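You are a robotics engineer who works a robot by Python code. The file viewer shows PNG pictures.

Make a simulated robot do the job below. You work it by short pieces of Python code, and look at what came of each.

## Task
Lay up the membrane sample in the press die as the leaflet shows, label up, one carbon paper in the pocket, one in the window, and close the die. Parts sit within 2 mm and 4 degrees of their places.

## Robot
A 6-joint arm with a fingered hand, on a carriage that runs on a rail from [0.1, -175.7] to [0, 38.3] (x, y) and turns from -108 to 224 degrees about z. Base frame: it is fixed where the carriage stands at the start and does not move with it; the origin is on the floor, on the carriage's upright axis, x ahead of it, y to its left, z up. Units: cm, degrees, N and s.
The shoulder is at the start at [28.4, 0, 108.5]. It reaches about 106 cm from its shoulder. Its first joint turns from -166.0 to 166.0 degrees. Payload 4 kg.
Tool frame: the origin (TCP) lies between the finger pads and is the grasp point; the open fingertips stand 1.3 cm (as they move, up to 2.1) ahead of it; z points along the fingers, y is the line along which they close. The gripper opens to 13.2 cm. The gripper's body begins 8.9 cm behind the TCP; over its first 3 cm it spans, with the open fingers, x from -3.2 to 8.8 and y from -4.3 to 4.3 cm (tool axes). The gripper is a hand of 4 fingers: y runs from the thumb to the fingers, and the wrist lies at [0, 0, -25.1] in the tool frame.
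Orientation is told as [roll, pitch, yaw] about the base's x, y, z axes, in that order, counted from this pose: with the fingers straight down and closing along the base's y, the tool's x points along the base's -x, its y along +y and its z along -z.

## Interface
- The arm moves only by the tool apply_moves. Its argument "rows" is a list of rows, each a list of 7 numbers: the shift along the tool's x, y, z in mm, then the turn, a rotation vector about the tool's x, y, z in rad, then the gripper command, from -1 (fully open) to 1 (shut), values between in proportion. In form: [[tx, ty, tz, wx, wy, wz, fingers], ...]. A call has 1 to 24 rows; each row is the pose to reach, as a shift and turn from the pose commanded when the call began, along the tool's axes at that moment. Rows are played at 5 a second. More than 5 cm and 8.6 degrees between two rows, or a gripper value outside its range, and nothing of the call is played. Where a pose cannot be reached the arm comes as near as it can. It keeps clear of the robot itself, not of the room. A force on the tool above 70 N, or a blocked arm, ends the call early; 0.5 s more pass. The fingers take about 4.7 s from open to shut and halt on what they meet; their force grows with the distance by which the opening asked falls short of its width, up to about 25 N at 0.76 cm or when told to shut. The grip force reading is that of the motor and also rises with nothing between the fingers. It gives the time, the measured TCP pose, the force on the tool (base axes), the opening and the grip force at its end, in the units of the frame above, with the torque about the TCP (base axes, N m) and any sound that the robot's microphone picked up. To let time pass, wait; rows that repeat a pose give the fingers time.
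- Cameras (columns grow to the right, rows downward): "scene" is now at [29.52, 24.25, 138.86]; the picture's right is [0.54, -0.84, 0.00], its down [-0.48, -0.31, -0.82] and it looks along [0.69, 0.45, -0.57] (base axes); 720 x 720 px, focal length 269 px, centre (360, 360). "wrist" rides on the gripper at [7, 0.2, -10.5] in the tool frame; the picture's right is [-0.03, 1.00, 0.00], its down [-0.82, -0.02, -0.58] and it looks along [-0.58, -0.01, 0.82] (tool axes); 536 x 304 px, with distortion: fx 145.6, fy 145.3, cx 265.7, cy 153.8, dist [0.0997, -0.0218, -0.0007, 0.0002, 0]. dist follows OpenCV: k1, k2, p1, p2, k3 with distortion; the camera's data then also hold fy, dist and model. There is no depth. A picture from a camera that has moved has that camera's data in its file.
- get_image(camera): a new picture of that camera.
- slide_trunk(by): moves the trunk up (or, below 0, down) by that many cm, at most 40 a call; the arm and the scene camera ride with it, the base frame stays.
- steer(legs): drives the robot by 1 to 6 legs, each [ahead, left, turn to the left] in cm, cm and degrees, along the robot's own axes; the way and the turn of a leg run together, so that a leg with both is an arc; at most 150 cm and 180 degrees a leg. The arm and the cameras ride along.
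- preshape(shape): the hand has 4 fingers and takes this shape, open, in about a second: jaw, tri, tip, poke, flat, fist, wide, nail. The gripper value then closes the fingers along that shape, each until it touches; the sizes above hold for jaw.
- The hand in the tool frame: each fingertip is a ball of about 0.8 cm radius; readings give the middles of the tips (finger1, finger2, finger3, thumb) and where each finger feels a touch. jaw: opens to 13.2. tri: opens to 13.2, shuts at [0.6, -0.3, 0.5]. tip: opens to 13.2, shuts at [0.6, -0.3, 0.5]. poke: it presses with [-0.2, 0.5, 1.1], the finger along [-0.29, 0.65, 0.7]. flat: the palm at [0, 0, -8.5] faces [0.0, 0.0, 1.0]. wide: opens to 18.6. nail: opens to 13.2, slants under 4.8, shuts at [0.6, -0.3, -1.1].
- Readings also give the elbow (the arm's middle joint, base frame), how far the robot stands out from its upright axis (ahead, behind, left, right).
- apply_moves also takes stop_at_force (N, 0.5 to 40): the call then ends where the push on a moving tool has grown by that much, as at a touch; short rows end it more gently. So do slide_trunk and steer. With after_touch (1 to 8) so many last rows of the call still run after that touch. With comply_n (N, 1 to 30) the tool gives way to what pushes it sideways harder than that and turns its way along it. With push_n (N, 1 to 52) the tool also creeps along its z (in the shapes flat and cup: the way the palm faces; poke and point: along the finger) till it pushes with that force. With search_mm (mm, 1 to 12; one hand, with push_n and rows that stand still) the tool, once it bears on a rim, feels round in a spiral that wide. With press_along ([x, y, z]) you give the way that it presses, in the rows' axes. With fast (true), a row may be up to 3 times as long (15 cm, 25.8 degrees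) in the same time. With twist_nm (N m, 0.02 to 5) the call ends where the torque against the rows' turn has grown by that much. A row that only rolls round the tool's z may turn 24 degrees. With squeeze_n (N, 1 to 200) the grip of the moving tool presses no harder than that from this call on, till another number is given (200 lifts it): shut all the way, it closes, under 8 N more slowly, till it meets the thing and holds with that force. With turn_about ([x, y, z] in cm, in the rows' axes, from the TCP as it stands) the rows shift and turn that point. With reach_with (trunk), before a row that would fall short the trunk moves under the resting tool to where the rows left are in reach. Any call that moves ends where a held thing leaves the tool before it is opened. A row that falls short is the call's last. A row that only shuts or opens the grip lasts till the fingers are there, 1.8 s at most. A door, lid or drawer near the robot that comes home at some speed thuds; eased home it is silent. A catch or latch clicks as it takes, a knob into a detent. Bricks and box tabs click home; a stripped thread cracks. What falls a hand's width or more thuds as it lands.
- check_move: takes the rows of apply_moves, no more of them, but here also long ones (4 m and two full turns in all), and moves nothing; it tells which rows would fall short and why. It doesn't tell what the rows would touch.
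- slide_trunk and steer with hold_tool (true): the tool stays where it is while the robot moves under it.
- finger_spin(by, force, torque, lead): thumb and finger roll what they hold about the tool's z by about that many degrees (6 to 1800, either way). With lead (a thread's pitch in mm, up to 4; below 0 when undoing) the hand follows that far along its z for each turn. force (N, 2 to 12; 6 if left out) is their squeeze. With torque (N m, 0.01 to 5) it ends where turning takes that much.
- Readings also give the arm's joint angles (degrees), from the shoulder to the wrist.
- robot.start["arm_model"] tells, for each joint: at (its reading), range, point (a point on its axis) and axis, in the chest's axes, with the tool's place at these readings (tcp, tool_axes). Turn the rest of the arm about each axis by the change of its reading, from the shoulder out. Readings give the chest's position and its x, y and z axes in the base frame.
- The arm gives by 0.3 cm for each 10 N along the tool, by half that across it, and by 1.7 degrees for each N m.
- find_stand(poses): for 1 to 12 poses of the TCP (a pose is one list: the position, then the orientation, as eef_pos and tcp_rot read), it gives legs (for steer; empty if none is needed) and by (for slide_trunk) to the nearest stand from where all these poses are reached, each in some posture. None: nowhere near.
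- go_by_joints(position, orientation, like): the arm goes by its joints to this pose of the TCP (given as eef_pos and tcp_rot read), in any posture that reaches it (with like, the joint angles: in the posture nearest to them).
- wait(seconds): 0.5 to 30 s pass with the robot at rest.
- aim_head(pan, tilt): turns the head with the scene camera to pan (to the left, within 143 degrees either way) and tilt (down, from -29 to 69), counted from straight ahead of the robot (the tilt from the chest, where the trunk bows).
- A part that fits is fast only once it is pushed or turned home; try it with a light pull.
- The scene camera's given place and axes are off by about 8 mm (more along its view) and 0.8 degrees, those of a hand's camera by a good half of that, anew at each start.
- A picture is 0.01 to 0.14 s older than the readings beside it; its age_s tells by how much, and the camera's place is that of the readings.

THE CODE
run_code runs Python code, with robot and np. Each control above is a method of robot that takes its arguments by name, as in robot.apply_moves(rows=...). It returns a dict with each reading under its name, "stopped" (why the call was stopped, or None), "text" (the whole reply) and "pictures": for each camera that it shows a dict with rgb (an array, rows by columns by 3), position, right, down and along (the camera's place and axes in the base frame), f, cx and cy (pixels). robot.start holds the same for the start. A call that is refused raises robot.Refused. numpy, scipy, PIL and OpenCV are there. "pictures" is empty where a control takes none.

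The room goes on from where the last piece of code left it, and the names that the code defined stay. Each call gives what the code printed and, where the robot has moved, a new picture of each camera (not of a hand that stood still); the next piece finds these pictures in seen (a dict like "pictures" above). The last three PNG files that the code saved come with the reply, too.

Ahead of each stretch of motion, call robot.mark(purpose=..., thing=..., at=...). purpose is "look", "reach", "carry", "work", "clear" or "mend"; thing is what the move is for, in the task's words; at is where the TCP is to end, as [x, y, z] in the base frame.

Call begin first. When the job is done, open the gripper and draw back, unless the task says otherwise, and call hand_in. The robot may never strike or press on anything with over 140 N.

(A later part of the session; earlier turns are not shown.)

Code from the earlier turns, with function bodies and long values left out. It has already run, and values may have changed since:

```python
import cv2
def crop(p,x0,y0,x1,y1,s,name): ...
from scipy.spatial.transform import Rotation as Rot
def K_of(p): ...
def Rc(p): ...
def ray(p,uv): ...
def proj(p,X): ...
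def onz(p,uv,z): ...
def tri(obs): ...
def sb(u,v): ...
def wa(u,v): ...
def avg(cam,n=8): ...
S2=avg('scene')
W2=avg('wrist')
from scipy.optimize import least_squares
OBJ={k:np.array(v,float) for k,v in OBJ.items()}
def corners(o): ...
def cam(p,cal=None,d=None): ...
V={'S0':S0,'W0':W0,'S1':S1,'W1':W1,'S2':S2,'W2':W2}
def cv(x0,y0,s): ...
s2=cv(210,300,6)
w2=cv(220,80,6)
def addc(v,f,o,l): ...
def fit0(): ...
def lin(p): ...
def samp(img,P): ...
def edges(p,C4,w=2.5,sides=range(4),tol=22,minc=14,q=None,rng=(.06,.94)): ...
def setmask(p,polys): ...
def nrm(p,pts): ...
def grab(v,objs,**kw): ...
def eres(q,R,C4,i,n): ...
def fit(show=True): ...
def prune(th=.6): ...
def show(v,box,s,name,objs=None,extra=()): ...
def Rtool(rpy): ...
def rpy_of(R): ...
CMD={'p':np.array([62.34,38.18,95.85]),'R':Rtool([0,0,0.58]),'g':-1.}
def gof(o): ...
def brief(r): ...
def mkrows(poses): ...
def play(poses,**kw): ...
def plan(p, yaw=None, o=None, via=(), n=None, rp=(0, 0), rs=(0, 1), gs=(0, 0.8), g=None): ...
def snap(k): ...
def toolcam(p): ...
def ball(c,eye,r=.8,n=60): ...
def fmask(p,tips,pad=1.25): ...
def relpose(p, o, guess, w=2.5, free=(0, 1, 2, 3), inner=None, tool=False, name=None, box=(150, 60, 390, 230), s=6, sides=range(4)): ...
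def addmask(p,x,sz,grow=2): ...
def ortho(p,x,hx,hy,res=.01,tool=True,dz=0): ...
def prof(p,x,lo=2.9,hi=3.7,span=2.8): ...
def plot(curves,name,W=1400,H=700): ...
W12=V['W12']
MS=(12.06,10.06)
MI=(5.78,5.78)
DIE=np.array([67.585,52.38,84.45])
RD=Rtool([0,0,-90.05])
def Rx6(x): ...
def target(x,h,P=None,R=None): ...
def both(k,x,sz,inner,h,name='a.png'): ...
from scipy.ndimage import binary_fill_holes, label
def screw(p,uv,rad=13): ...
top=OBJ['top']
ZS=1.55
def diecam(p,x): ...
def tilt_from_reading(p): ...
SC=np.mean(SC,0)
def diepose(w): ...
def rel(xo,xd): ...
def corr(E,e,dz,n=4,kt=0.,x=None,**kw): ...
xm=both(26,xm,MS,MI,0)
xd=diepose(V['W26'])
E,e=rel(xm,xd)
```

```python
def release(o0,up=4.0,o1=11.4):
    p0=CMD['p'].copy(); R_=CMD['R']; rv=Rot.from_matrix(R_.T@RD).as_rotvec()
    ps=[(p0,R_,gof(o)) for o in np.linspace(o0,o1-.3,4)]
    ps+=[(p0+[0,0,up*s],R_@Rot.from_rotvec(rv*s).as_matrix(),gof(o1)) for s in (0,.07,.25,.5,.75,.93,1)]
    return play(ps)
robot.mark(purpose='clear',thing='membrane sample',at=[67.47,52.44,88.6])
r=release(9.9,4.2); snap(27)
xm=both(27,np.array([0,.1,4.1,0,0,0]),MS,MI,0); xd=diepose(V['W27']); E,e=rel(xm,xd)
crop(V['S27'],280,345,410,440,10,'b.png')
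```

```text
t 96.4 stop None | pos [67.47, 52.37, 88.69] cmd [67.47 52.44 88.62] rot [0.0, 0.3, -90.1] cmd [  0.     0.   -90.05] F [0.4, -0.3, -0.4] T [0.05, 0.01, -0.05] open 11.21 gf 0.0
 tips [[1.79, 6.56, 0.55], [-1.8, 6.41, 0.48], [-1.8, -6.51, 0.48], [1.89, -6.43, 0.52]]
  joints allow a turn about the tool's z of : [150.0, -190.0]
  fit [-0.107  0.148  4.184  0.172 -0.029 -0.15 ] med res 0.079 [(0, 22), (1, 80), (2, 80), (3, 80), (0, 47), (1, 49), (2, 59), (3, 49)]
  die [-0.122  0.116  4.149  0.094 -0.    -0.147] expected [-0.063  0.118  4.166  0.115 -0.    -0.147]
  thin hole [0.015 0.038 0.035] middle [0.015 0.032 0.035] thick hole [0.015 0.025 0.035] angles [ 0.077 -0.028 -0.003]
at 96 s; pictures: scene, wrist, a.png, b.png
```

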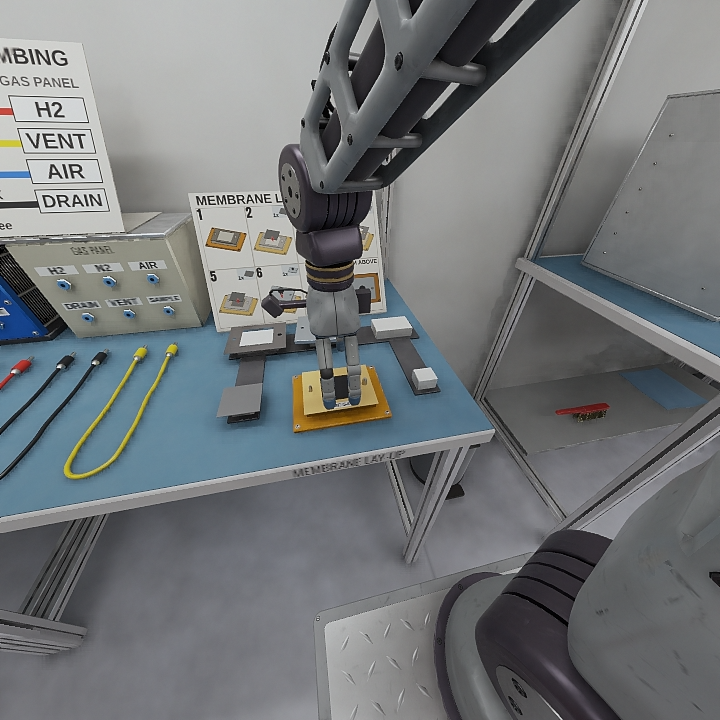

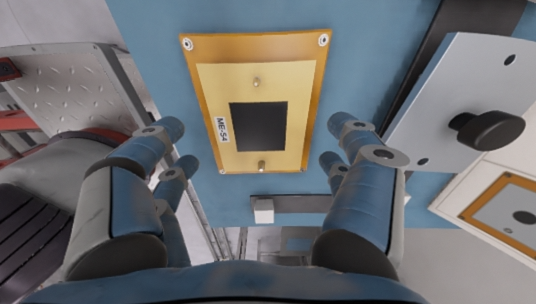

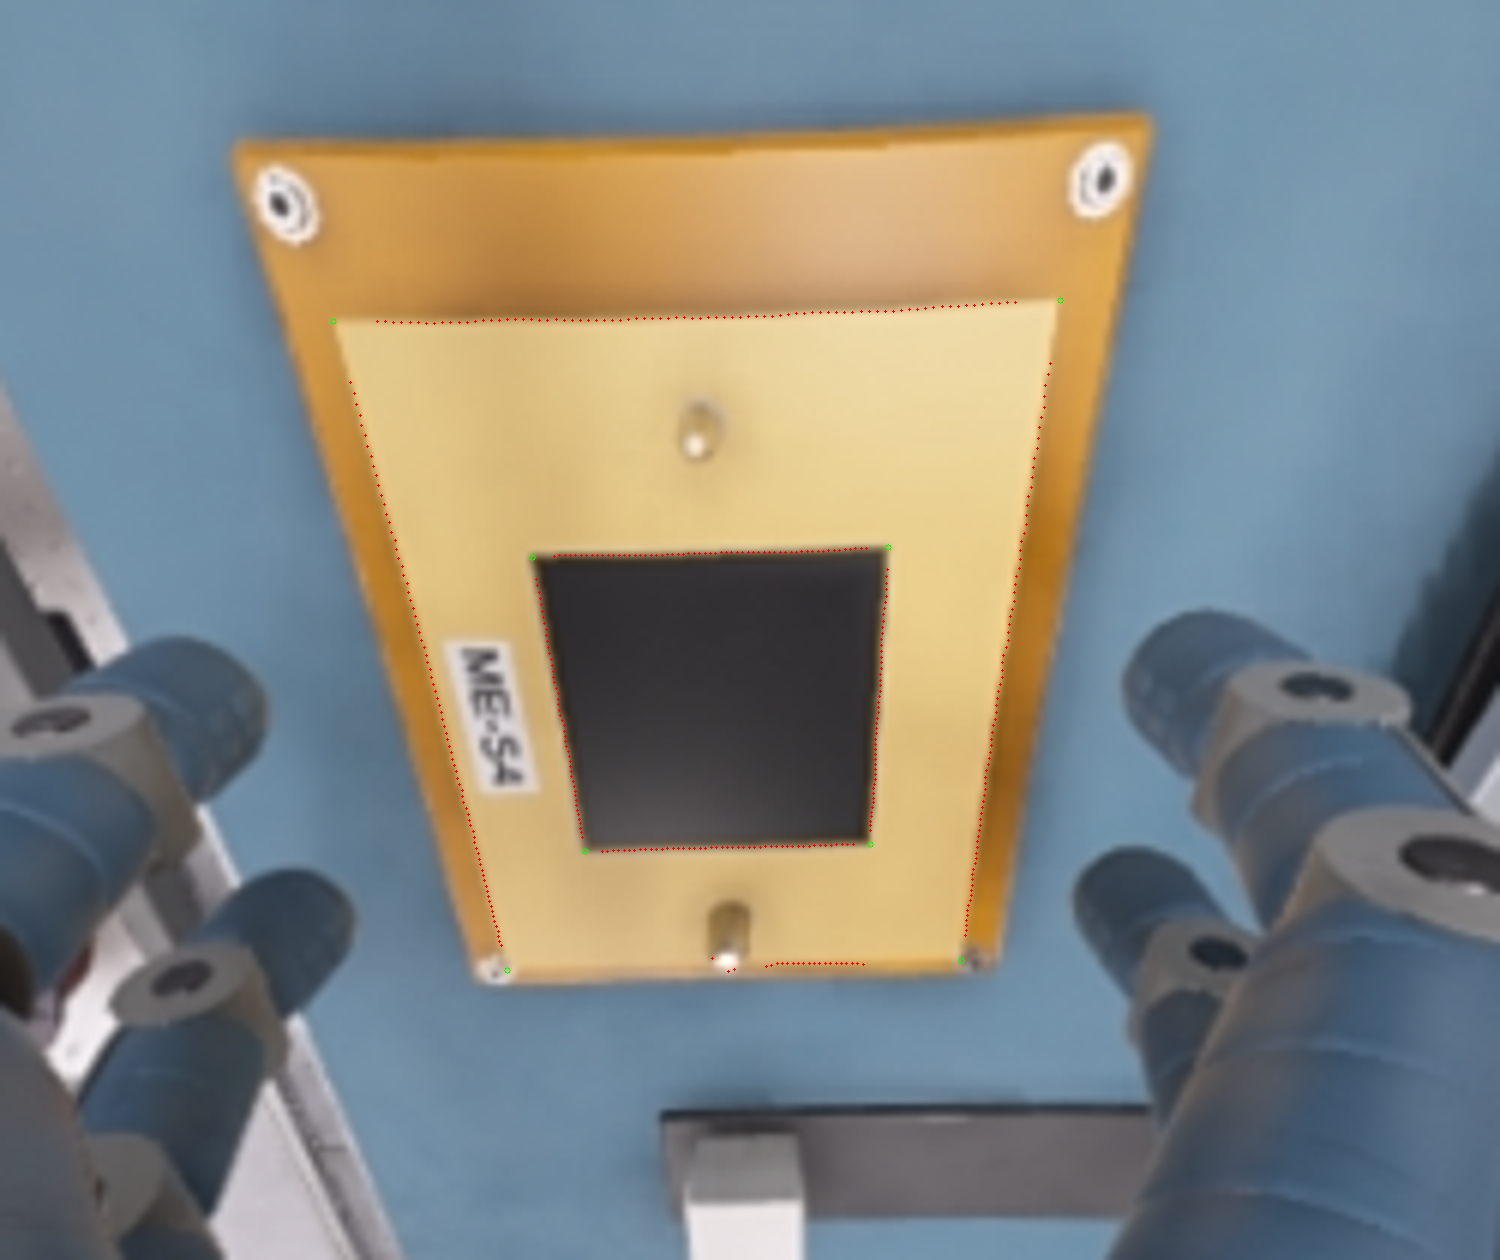

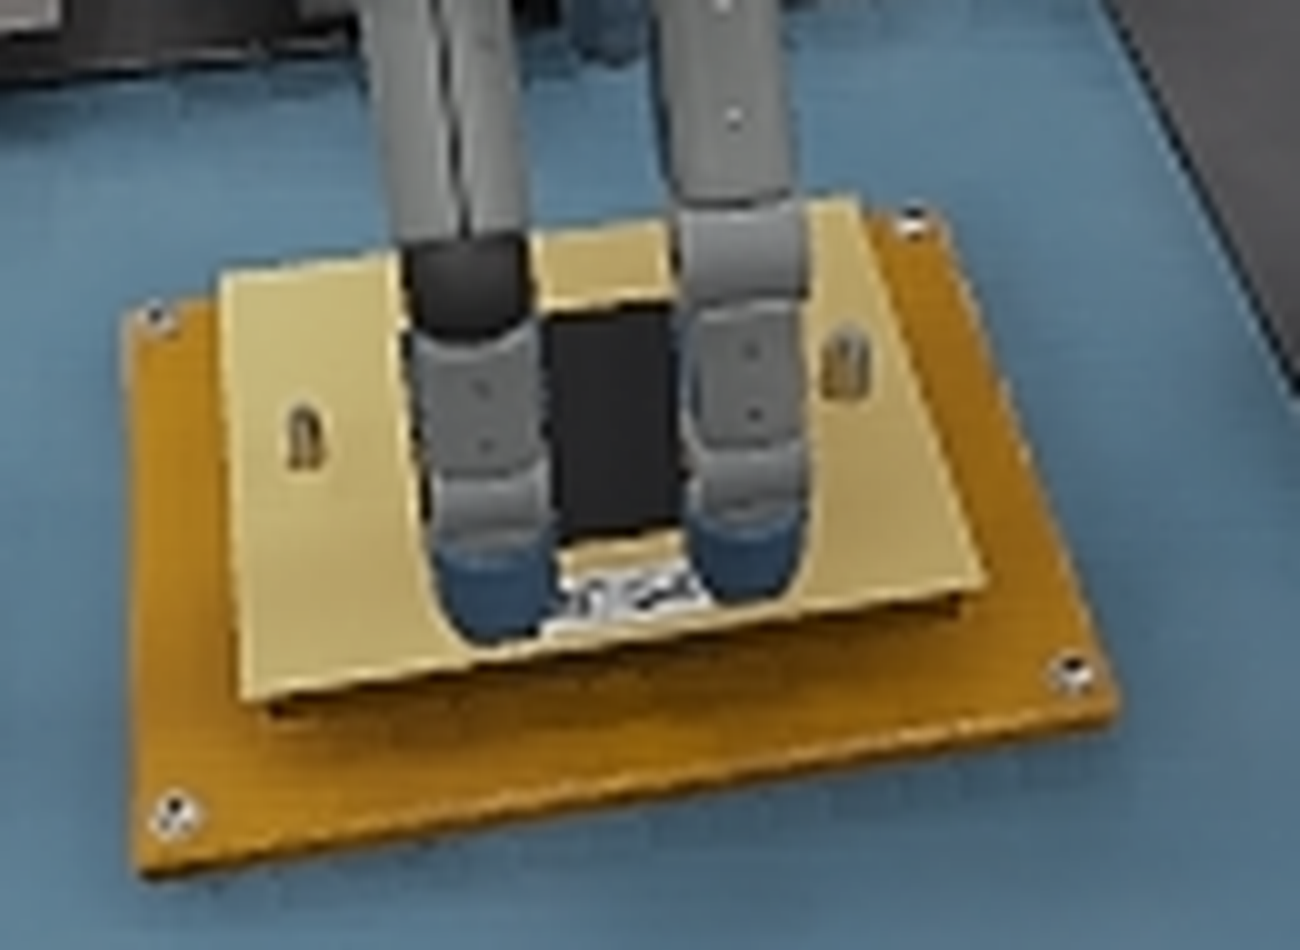

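```python
robot.mark(purpose='reach',thing='window gasket',at=[85.75,67.37,84.9])
r=play(plan([85.75,67.37,87.6],yaw=-89.95,via=[[72,59,90.5],[85.75,67.37,91]],n=16)); snap(28)
fmask(V['W28'],r['fingertips'],1.2)
grab('W28',['gas'],w=4); fit(False); grab('W28',['gas'],w=1.5); fit(False); prune(); fit()
xg=relpose(V['W28'],(12.04,10.1),[0,0,2.8,0],tool=True,w=4,name='a.png',box=(140,10,390,220),s=6)
```

```text
t 99.9 stop None | pos [85.73, 67.3, 87.69] cmd [85.75 67.37 87.6 ] rot [-0.1, 0.3, -90.1] cmd [  0.     0.   -89.95] F [0.2, -0.3, -0.4] T [0.0, 0.02, 0.02] open 11.21 gf 0.0
 tips [[1.79, 6.56, 0.55], [-1.8, 6.41, 0.48], [-1.8, -6.51, 0.48], [1.89, -6.43, 0.52]]
  joints allow a turn about the tool's z of : [140.0, -200.0]
scene [-0.374 -0.022  0.361  0.521  0.494 -0.216] +- [0.097 0.231 0.196 0.048 0.085 0.066]
wrist [ 0.801  0.176  0.036  0.424 -0.007  0.164] +- [0.05  0.175 0.235 0.049 0.063 0.08 ]
cpL [67.541 68.27  84.754 -0.001  6.439  6.405] +- [0.067 0.064 0.292 0.156 0.015 0.014]
cpR [67.51  36.255 84.762 -0.077  6.442  6.419] +- [0.039 0.039 0.291 0.128 0.012 0.012]
gas [85.679 67.261 84.692 -0.054 10.149 12.108] +- [0.067 0.063 0.292 0.119 0.021 0.022]
mem [85.304 37.364 84.727  4.165 10.131 12.107] +- [0.047 0.041 0.292 0.118 0.021 0.021]
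memw [85.273 37.386 84.765  4.149  5.737  5.744] +- [0.048 0.041 0.292 0.155 0.014 0.012]
pock [67.529 52.261 84.281 -0.05   6.583  6.589] +- [0.048 0.047 0.292 0.147 0.016 0.014]
top [67.528 52.267 84.298  0.007  8.416 11.623] +- [0.048 0.047 0.292 0.108 0.015 0.019]
  fit [-0.116 -0.227  2.908  0.162  0.     0.   ] med res 0.152 [(0, 80), (1, 80), (2, 80), (3, 80)]
at 100 s; pictures: scene, wrist, a.png
```

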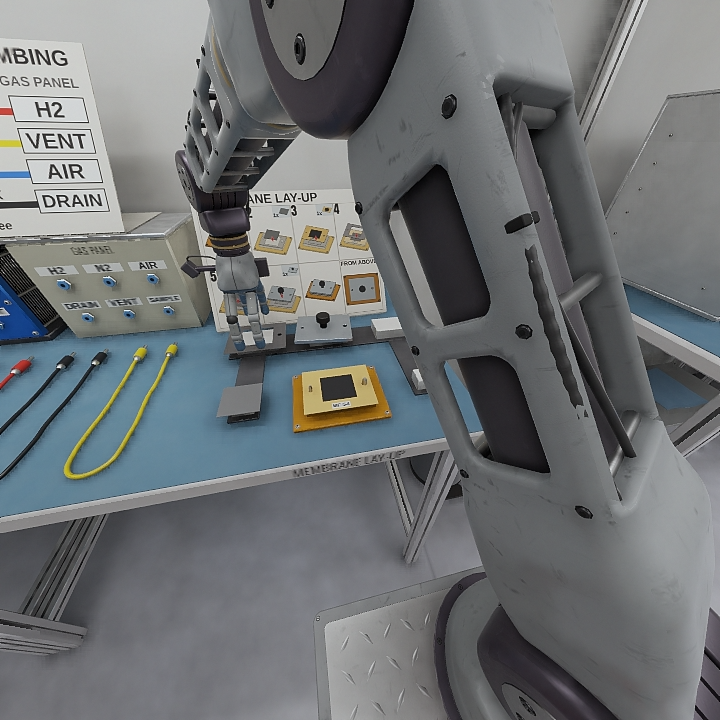

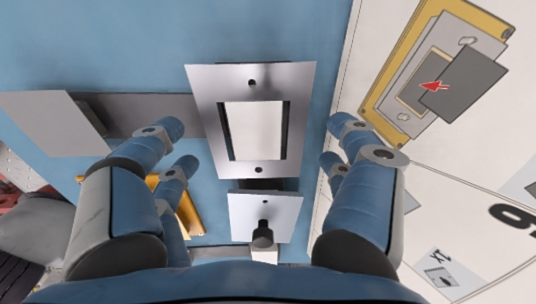

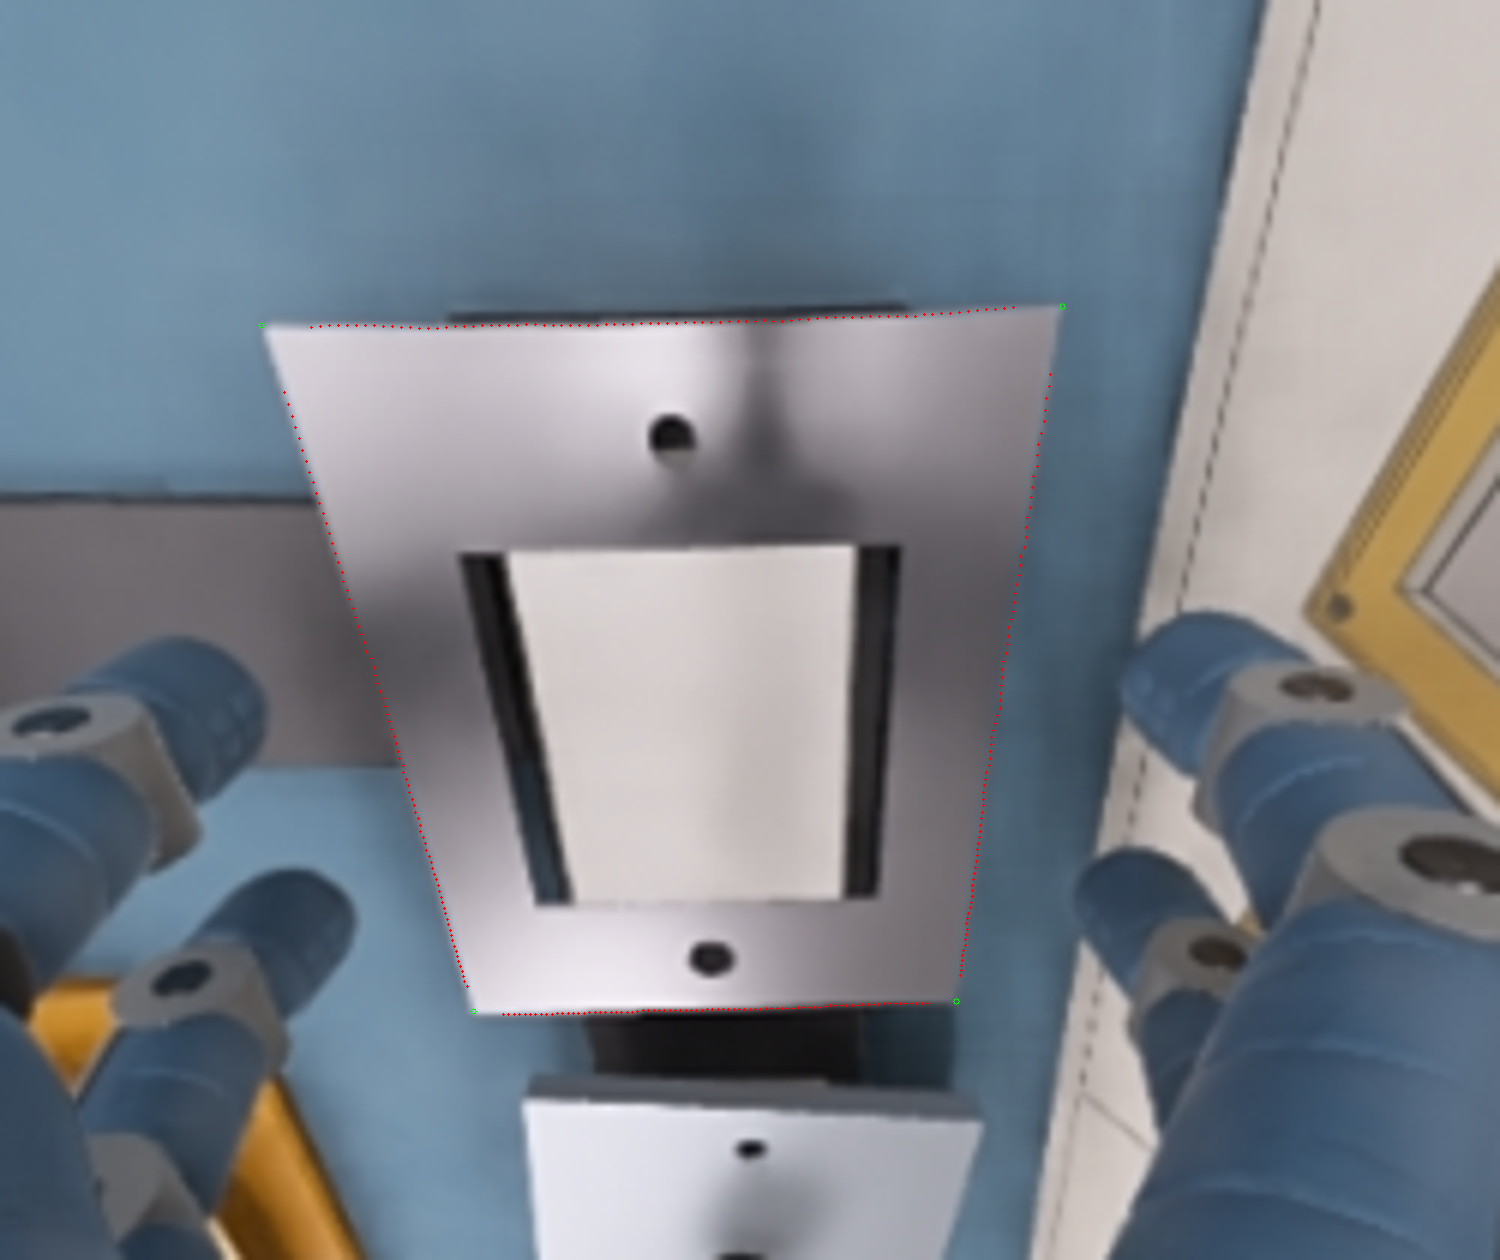

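```python
import io,contextlib
SCl=[]
with contextlib.redirect_stdout(io.StringIO()):
    for k,g in ((9,[.2,-.13,2.93]),(10,[.2,-.13,1.55]),(12,[.3,-.17,4.27]),(13,[.06,-.05,1.48]),(15,[.12,.18,1.41])):
        w=V['W%d'%k]; x=relpose(w,(11.6,8.4),np.r_[g,tilt_from_reading(w)],tool=True,w=1.5); q=diecam(w,x)
        SCl.append([onz(q,screw(w,proj(q,[7.3,y,ZS])[0]),ZS)[0] for y in(-5.8,5.8)])
SC=np.mean(SCl,0)
GS=(12.04,10.04); GI=(6.6,6.6)
xg=relpose(V['W28'],GS,xg,inner=GI,tool=True,w=2)
p=CMD['p']+CMD['R']@np.array([xg[0]-.03,xg[1],xg[2]-.08])
robot.mark(purpose='reach',thing='window gasket',at=p.tolist())
ps=plan(p,via=[[p[0],p[1],87]],o=10.8,n=6)
ps+=[(p,CMD['R'],gof(o)) for o in (10.4,10.0,9.6,9.6)]
r=play(ps,squeeze_n=2); snap(29)
xg=both(29,np.array([0,0,.05,0,0,0]),GS,GI,0)
```

```text
fit [-0.115 -0.223  2.86   0.134  0.     0.   ] med res 0.177 [(0, 80), (1, 80), (2, 80), (3, 80), (0, 53), (1, 59), (2, 74), (3, 60)]
t 103.3 stop None | pos [85.5, 67.3, 84.85] cmd [85.53 67.23 84.82] rot [-0.1, 0.3, -90.1] cmd [  0.     0.   -89.95] F [-0.6, -0.1, 0.1] T [-0.01, 0.0, 0.01] open 9.6 gf 0.1
 tips [[1.76, 5.63, 0.47], [-1.85, 5.67, 0.5], [-1.79, -5.58, 0.49], [1.79, -5.59, 0.48]]
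  mean force : [0.02, 0.02, -0.06]
  touch : [[1.84, 4.88, -0.05], None, None, [1.73, -4.94, 0.01]]
  joints allow a turn about the tool's z of : [140.0, -200.0]
  fit [ 0.002  0.054 -0.035 -0.169 -0.391 -1.3  ] med res 0.184 [(0, 80), (1, 36), (2, 80), (3, 38), (0, 65), (1, 68), (2, 80), (3, 69)]
at 103 s; pictures: scene, wrist, a.png
```

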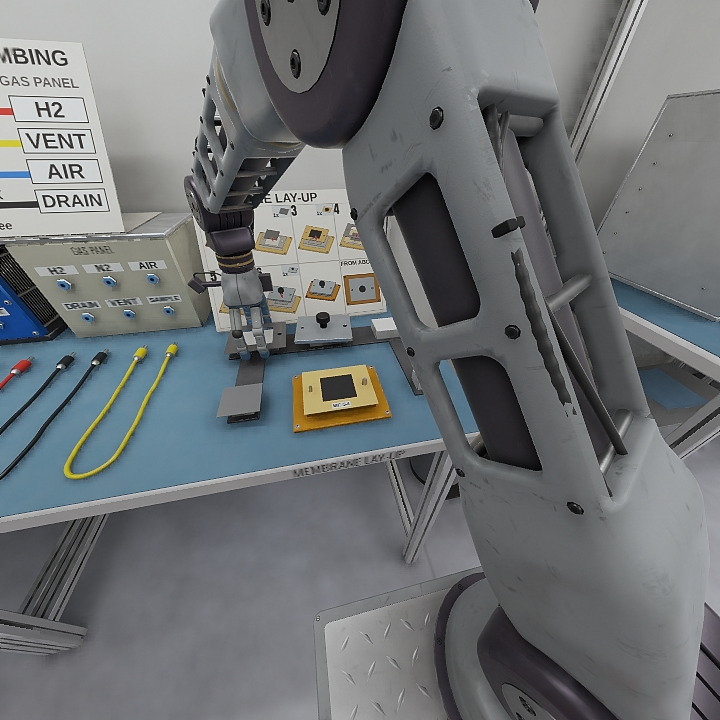

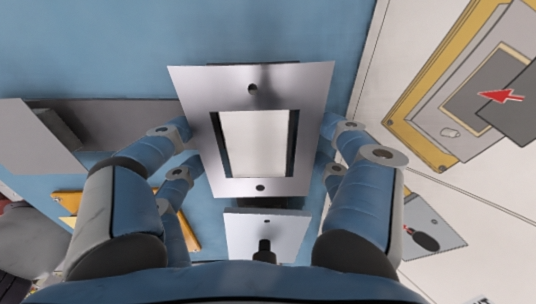

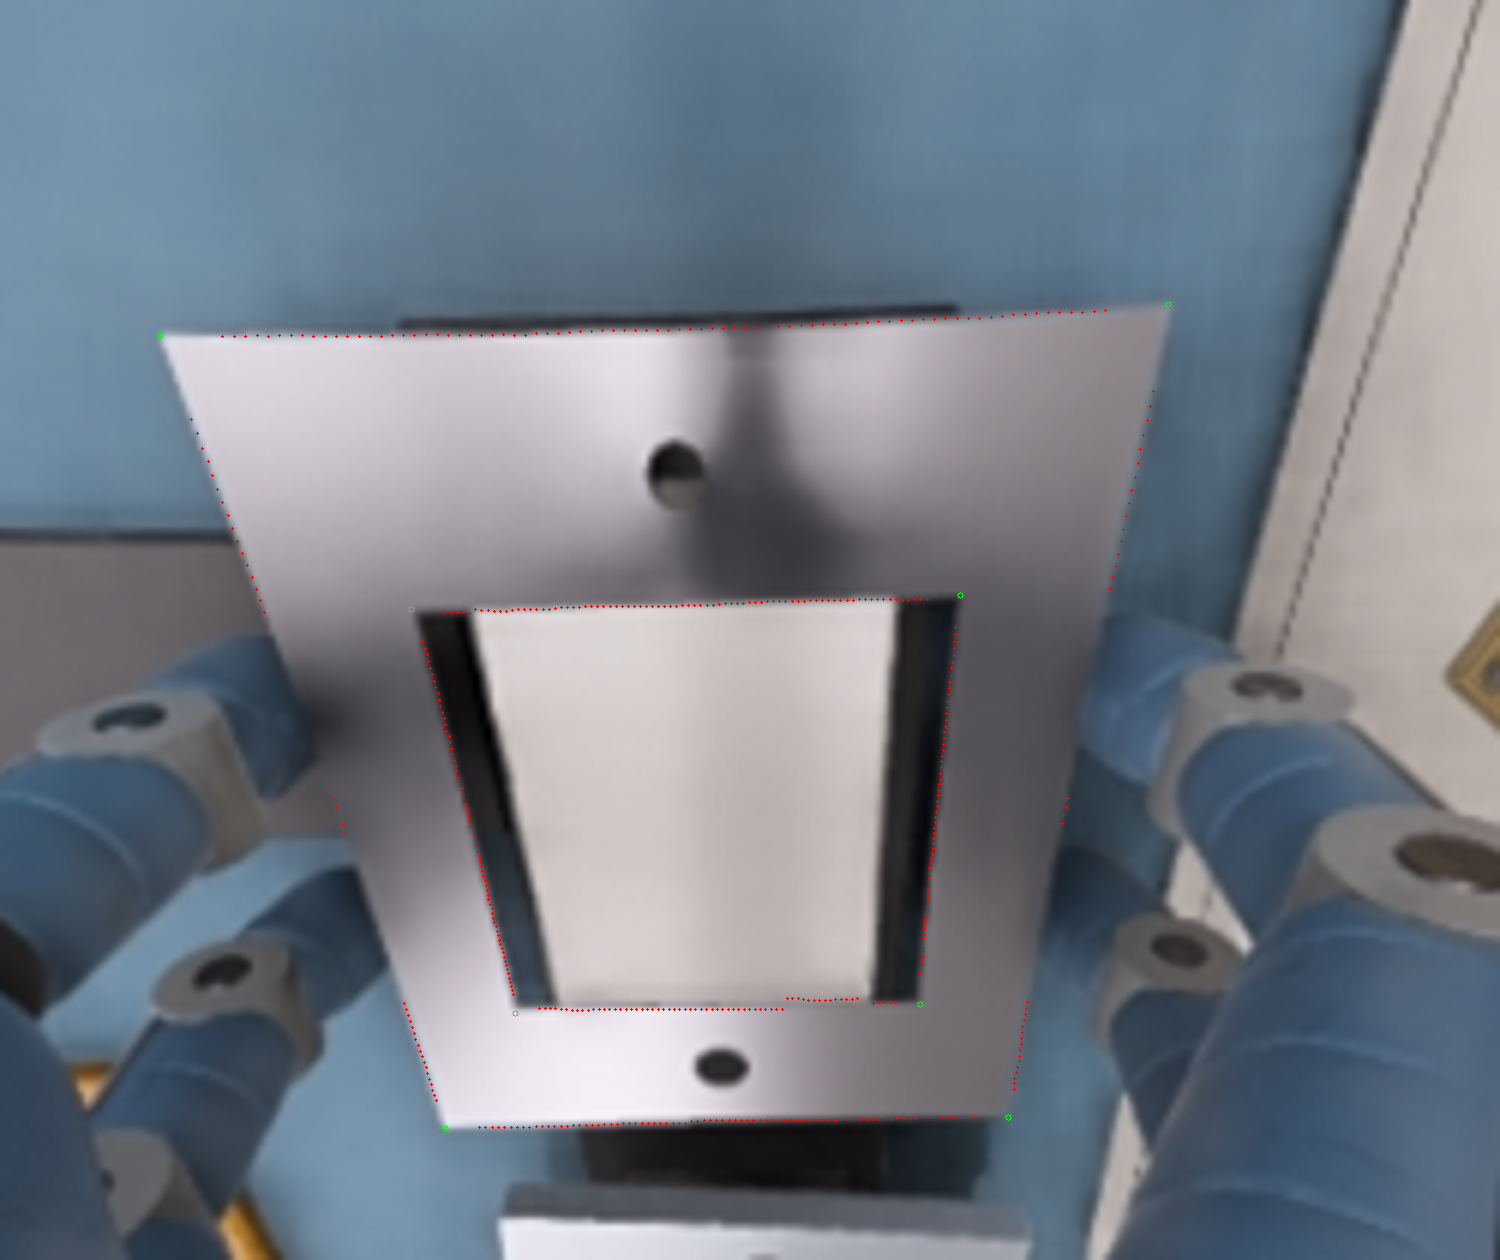

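```python
robot.mark(purpose='carry',thing='window gasket',at=[67.56,52.35,84.6])
p0=CMD['p'].copy()
ps=[(p0+[0,0,dz],CMD['R'],gof(9.3)) for dz in (0,0,.15,.6,1.2,1.65,1.8)]
r=play(ps,squeeze_n=1.5); snap(30)
xg=both(30,xg,GS,None,0)
```

```text
t 105.1 stop None | pos [85.41, 67.13, 86.72] cmd [85.53 67.23 86.62] rot [-0.1, 0.3, -90.1] cmd [  0.     0.   -89.95] F [0.4, -0.1, -0.2] T [0.0, 0.01, -0.01] open 9.4 gf 1.7
 tips [[1.75, 5.41, 0.56], [-1.85, 5.44, 0.53], [-1.83, -5.41, 0.67], [1.8, -5.44, 0.56]]
  touch : [[1.82, 5.12, -0.38], [-1.86, 5.12, -0.35], [-1.83, -4.89, 0.02], [1.74, -4.97, 0.01]]
  joints allow a turn about the tool's z of : [140.0, -200.0]
  fit [-0.006  0.136 -0.217  0.04  -2.459 -0.417] med res 0.077 [(0, 80), (1, 29), (2, 80), (3, 37)]
at 105 s; pictures: scene, wrist, a.png
```

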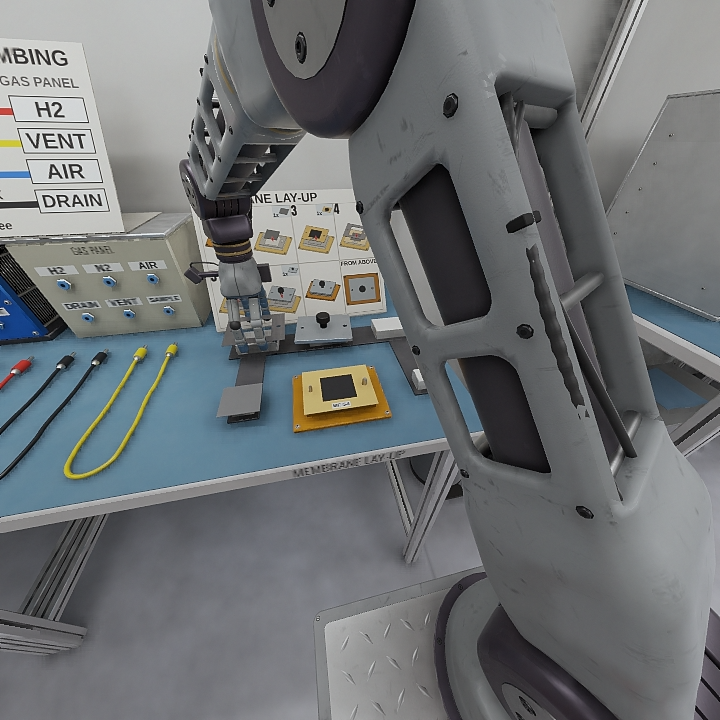

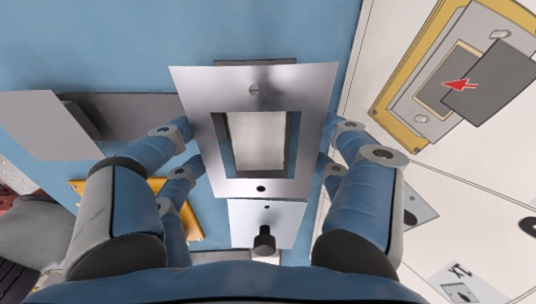

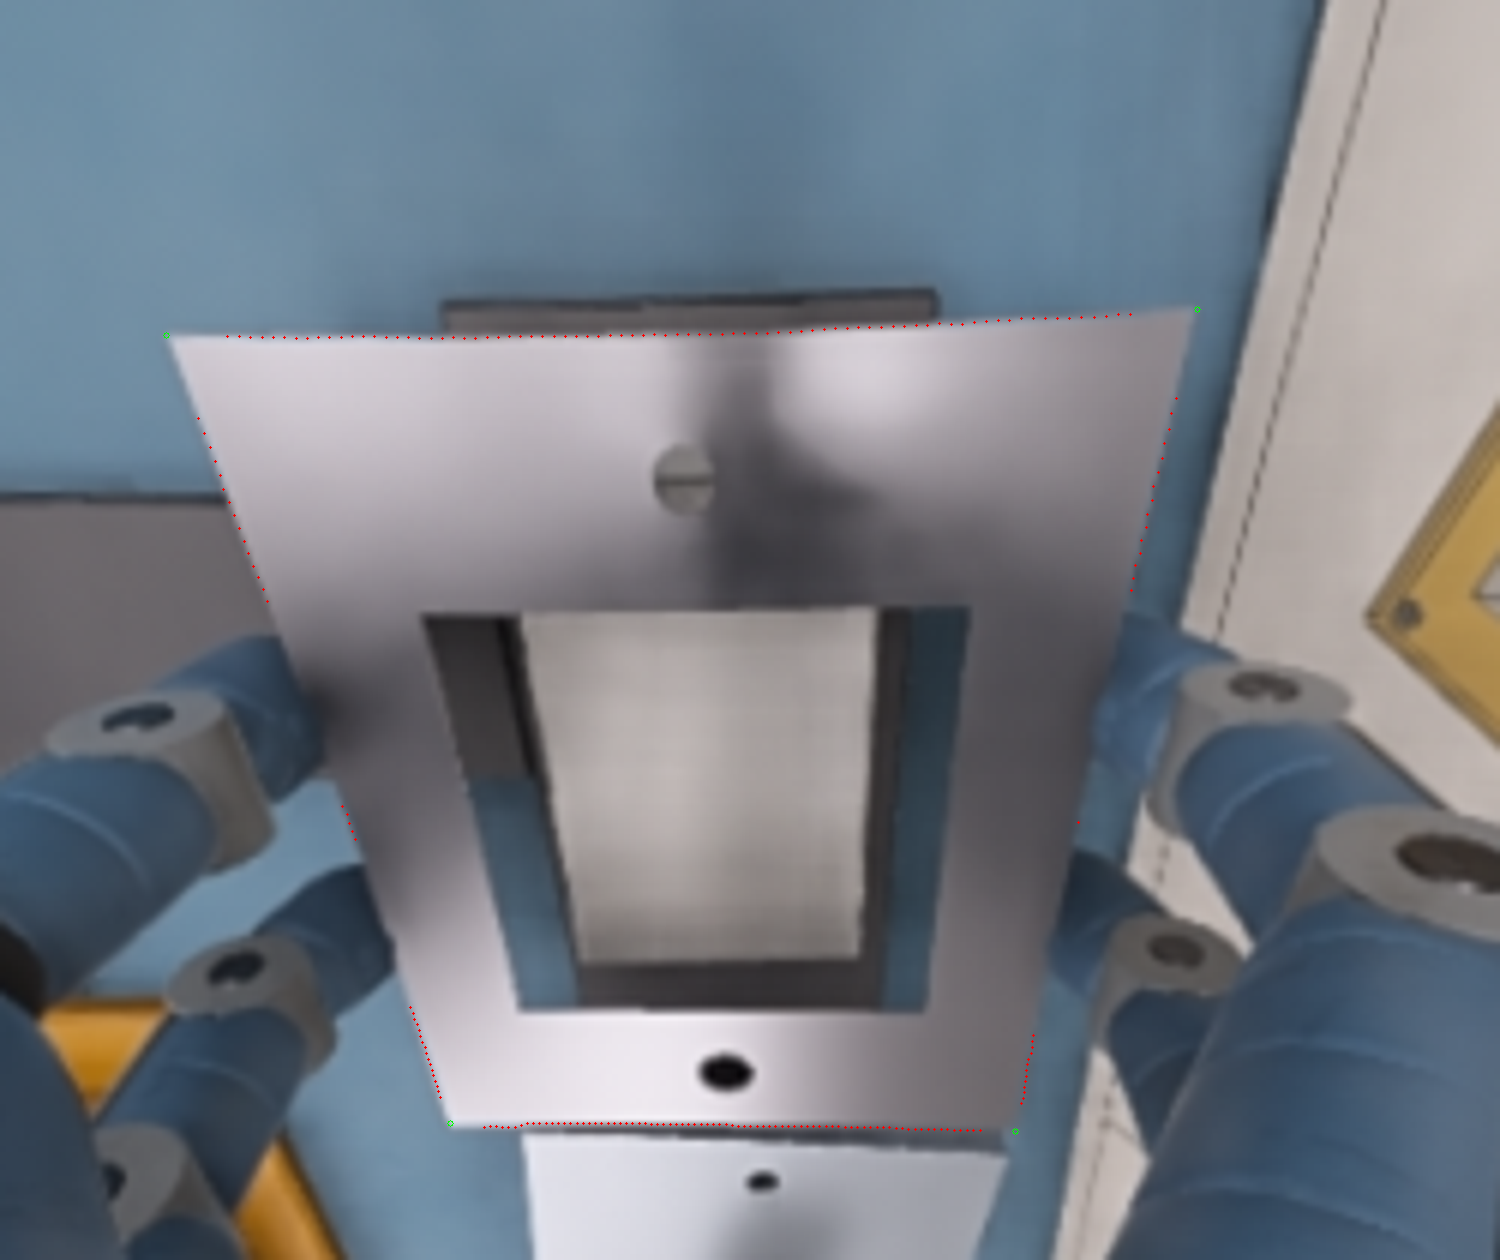

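```python
p,e=target(xg,2.0); print(p,e)
r=play(plan(p,yaw=e[2],rp=e[:2],via=[[82,67,89.5],[71,59,89],[p[0],p[1],89.5]],n=19)); snap(31)
xg=both(31,xg,GS,GI,0); xd=diepose(V['W31']); E,e=rel(xg,xd)
```

```text
[67.44  52.387 86.239] [ -2.459   0.417 -90.028]
t 109.2 stop None | pos [67.34, 52.4, 86.28] cmd [67.44 52.39 86.24] rot [-2.5, 0.4, -90.0] cmd [ -2.46   0.42 -90.03] F [0.8, -0.2, 0.0] T [-0.02, 0.0, 0.0] open 9.39 gf 1.3
 tips [[1.75, 5.41, 0.56], [-1.85, 5.44, 0.53], [-1.83, -5.41, 0.67], [1.8, -5.44, 0.56]]
  touch : [[1.79, 5.02, -0.45], [-1.85, 5.09, -0.33], [-1.78, -4.84, -0.08], [1.81, -4.86, 0.06]]
  joints allow a turn about the tool's z of : [150.0, -190.0]
  fit [-0.009  0.151 -0.219  0.023 -2.412 -0.576] med res 0.185 [(0, 80), (1, 29), (2, 80), (3, 38), (0, 67), (1, 68), (2, 80), (3, 69)]
  die [-0.1    0.2    1.872  0.107 -2.505 -0.525] expected [-0.02   0.221  1.781  0.324 -2.505 -0.525]
  thin hole [ 0.072  0.035 -2.088] middle [ 0.072  0.042 -2.092] thick hole [ 0.072  0.049 -2.096] angles [-0.086  0.092 -0.051]
at 109 s; pictures: scene, wrist, a.png
```

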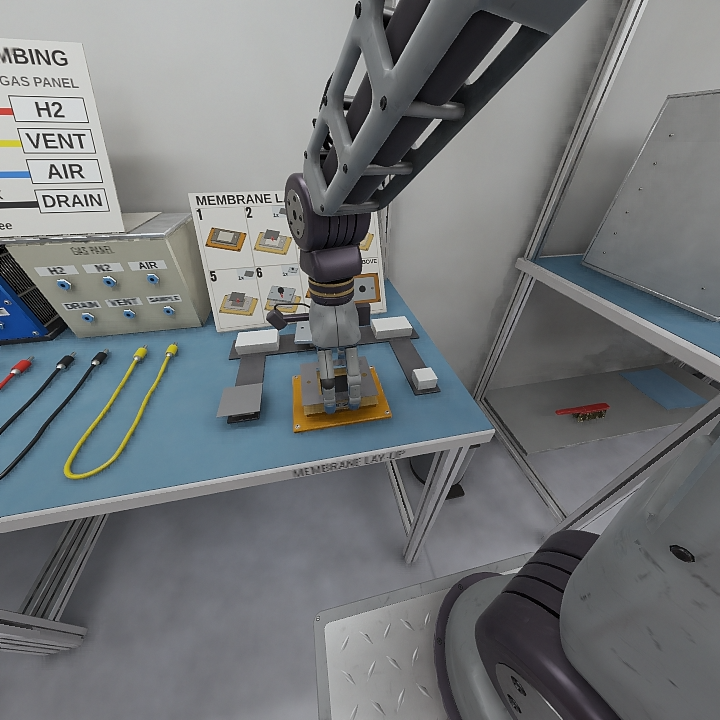

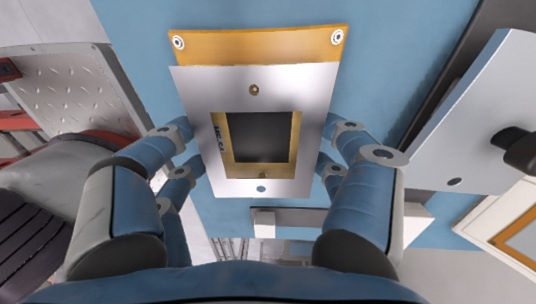

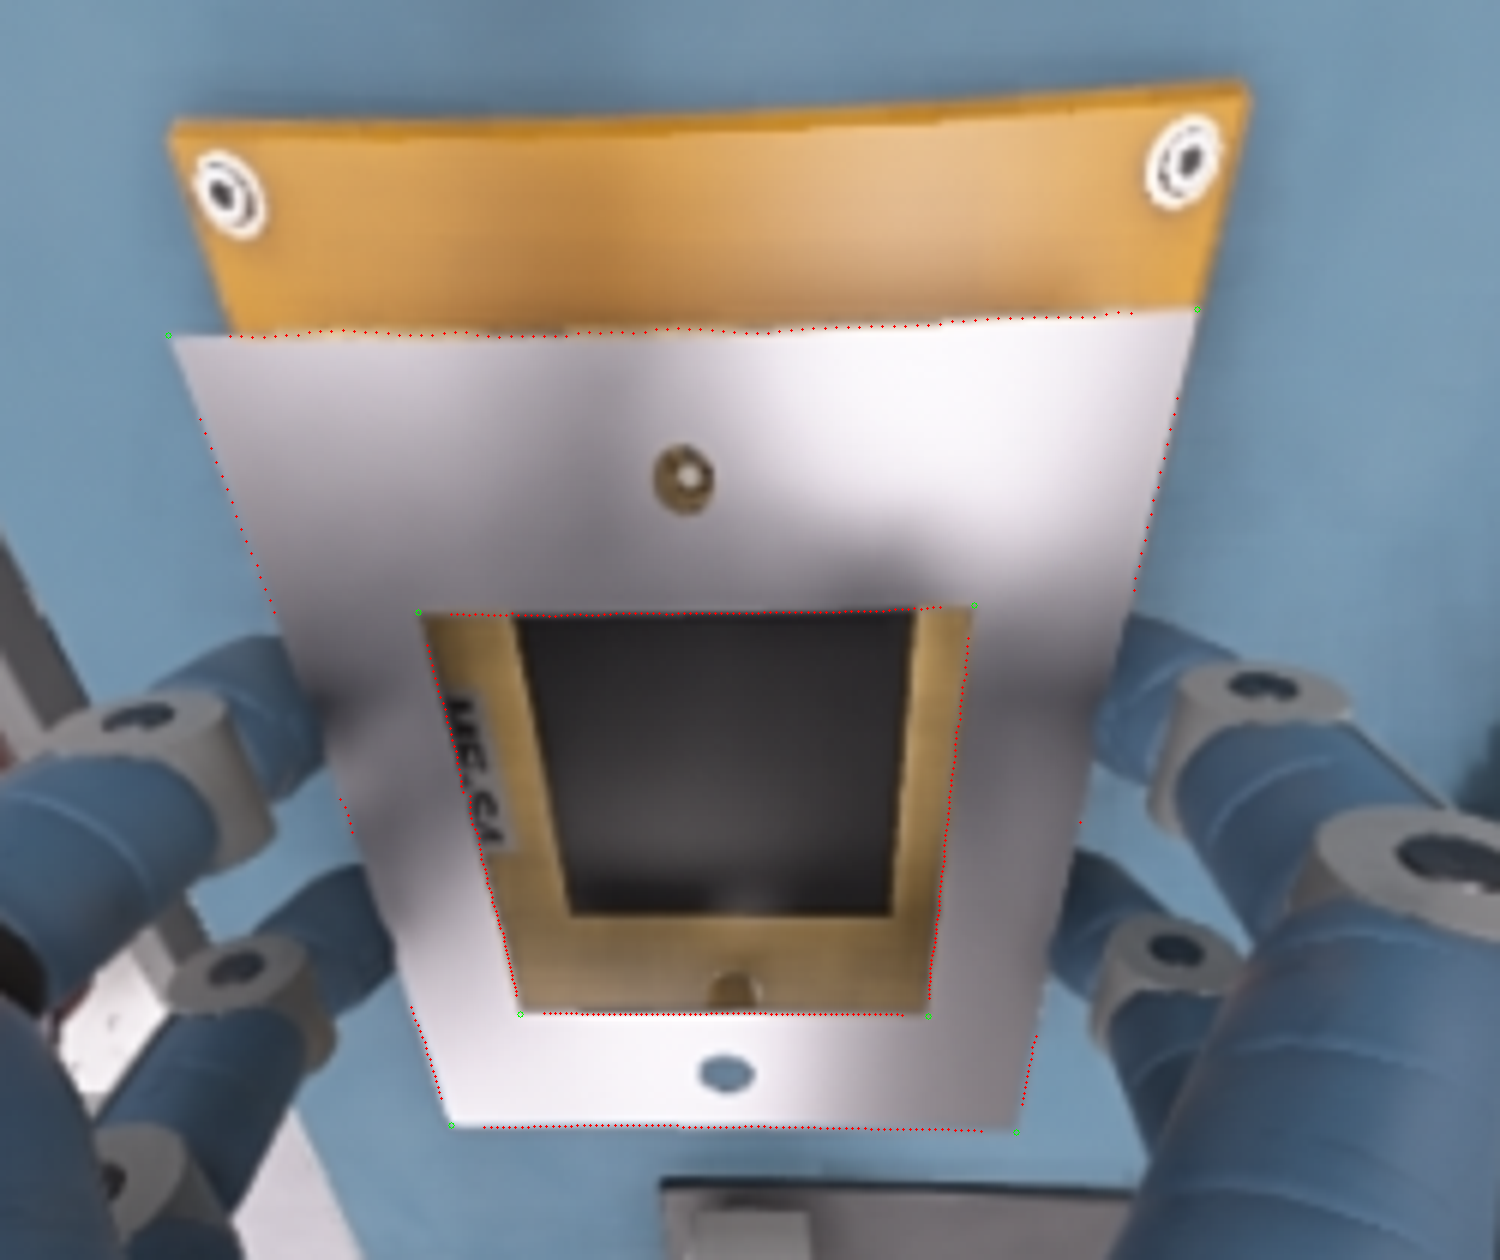

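```python
c=CMD['p']+CMD['R']@xg[:3]+RD@np.array([-E[1][0],-E[1][1]+.04,-E[1][2]-1.55])
R1=Rtool([0,.4,-90.03]); p=c-R1@xg[:3]
r=play(plan(p,yaw=-90.03,rp=(0,.4),n=5,rs=(0,.6)),stop_at_force=2.5); snap(32)
xg=both(32,xg,GS,GI,0); xd=diepose(V['W32']); E,e=rel(xg,xd)
crop(V['S32'],280,345,410,440,10,'b.png')
```

```text
t 110.5 stop None | pos [67.44, 52.34, 85.64] cmd [67.45 52.32 85.69] rot [-0.1, 0.4, -90.0] cmd [  0.     0.4  -90.03] F [0.6, 0.3, -0.4] T [-0.01, 0.0, -0.01] open 9.39 gf 1.8
 tips [[1.75, 5.41, 0.56], [-1.85, 5.44, 0.53], [-1.83, -5.41, 0.67], [1.8, -5.44, 0.56]]
  touch : [[1.81, 5.11, -0.36], [-1.83, 5.1, -0.4], [-1.73, -4.9, -0.04], [1.8, -4.93, 0.01]]
  joints allow a turn about the tool's z of : [150.0, -190.0]
  fit [-0.015  0.147 -0.221  0.006 -2.528 -0.478] med res 0.17 [(0, 80), (1, 29), (2, 80), (3, 37), (0, 67), (1, 68), (2, 80), (3, 68)]
  die [ 0.015  0.071  1.378  0.096 -0.12  -0.519] expected [ 0.056  0.137  1.241  0.205 -0.12  -0.519]
  thin hole [-0.044  0.072 -1.602] middle [-0.044  0.079 -1.598] thick hole [-0.044  0.086 -1.595] angles [-0.09  -2.408  0.045]
at 111 s; pictures: scene, wrist, a.png, b.png
```

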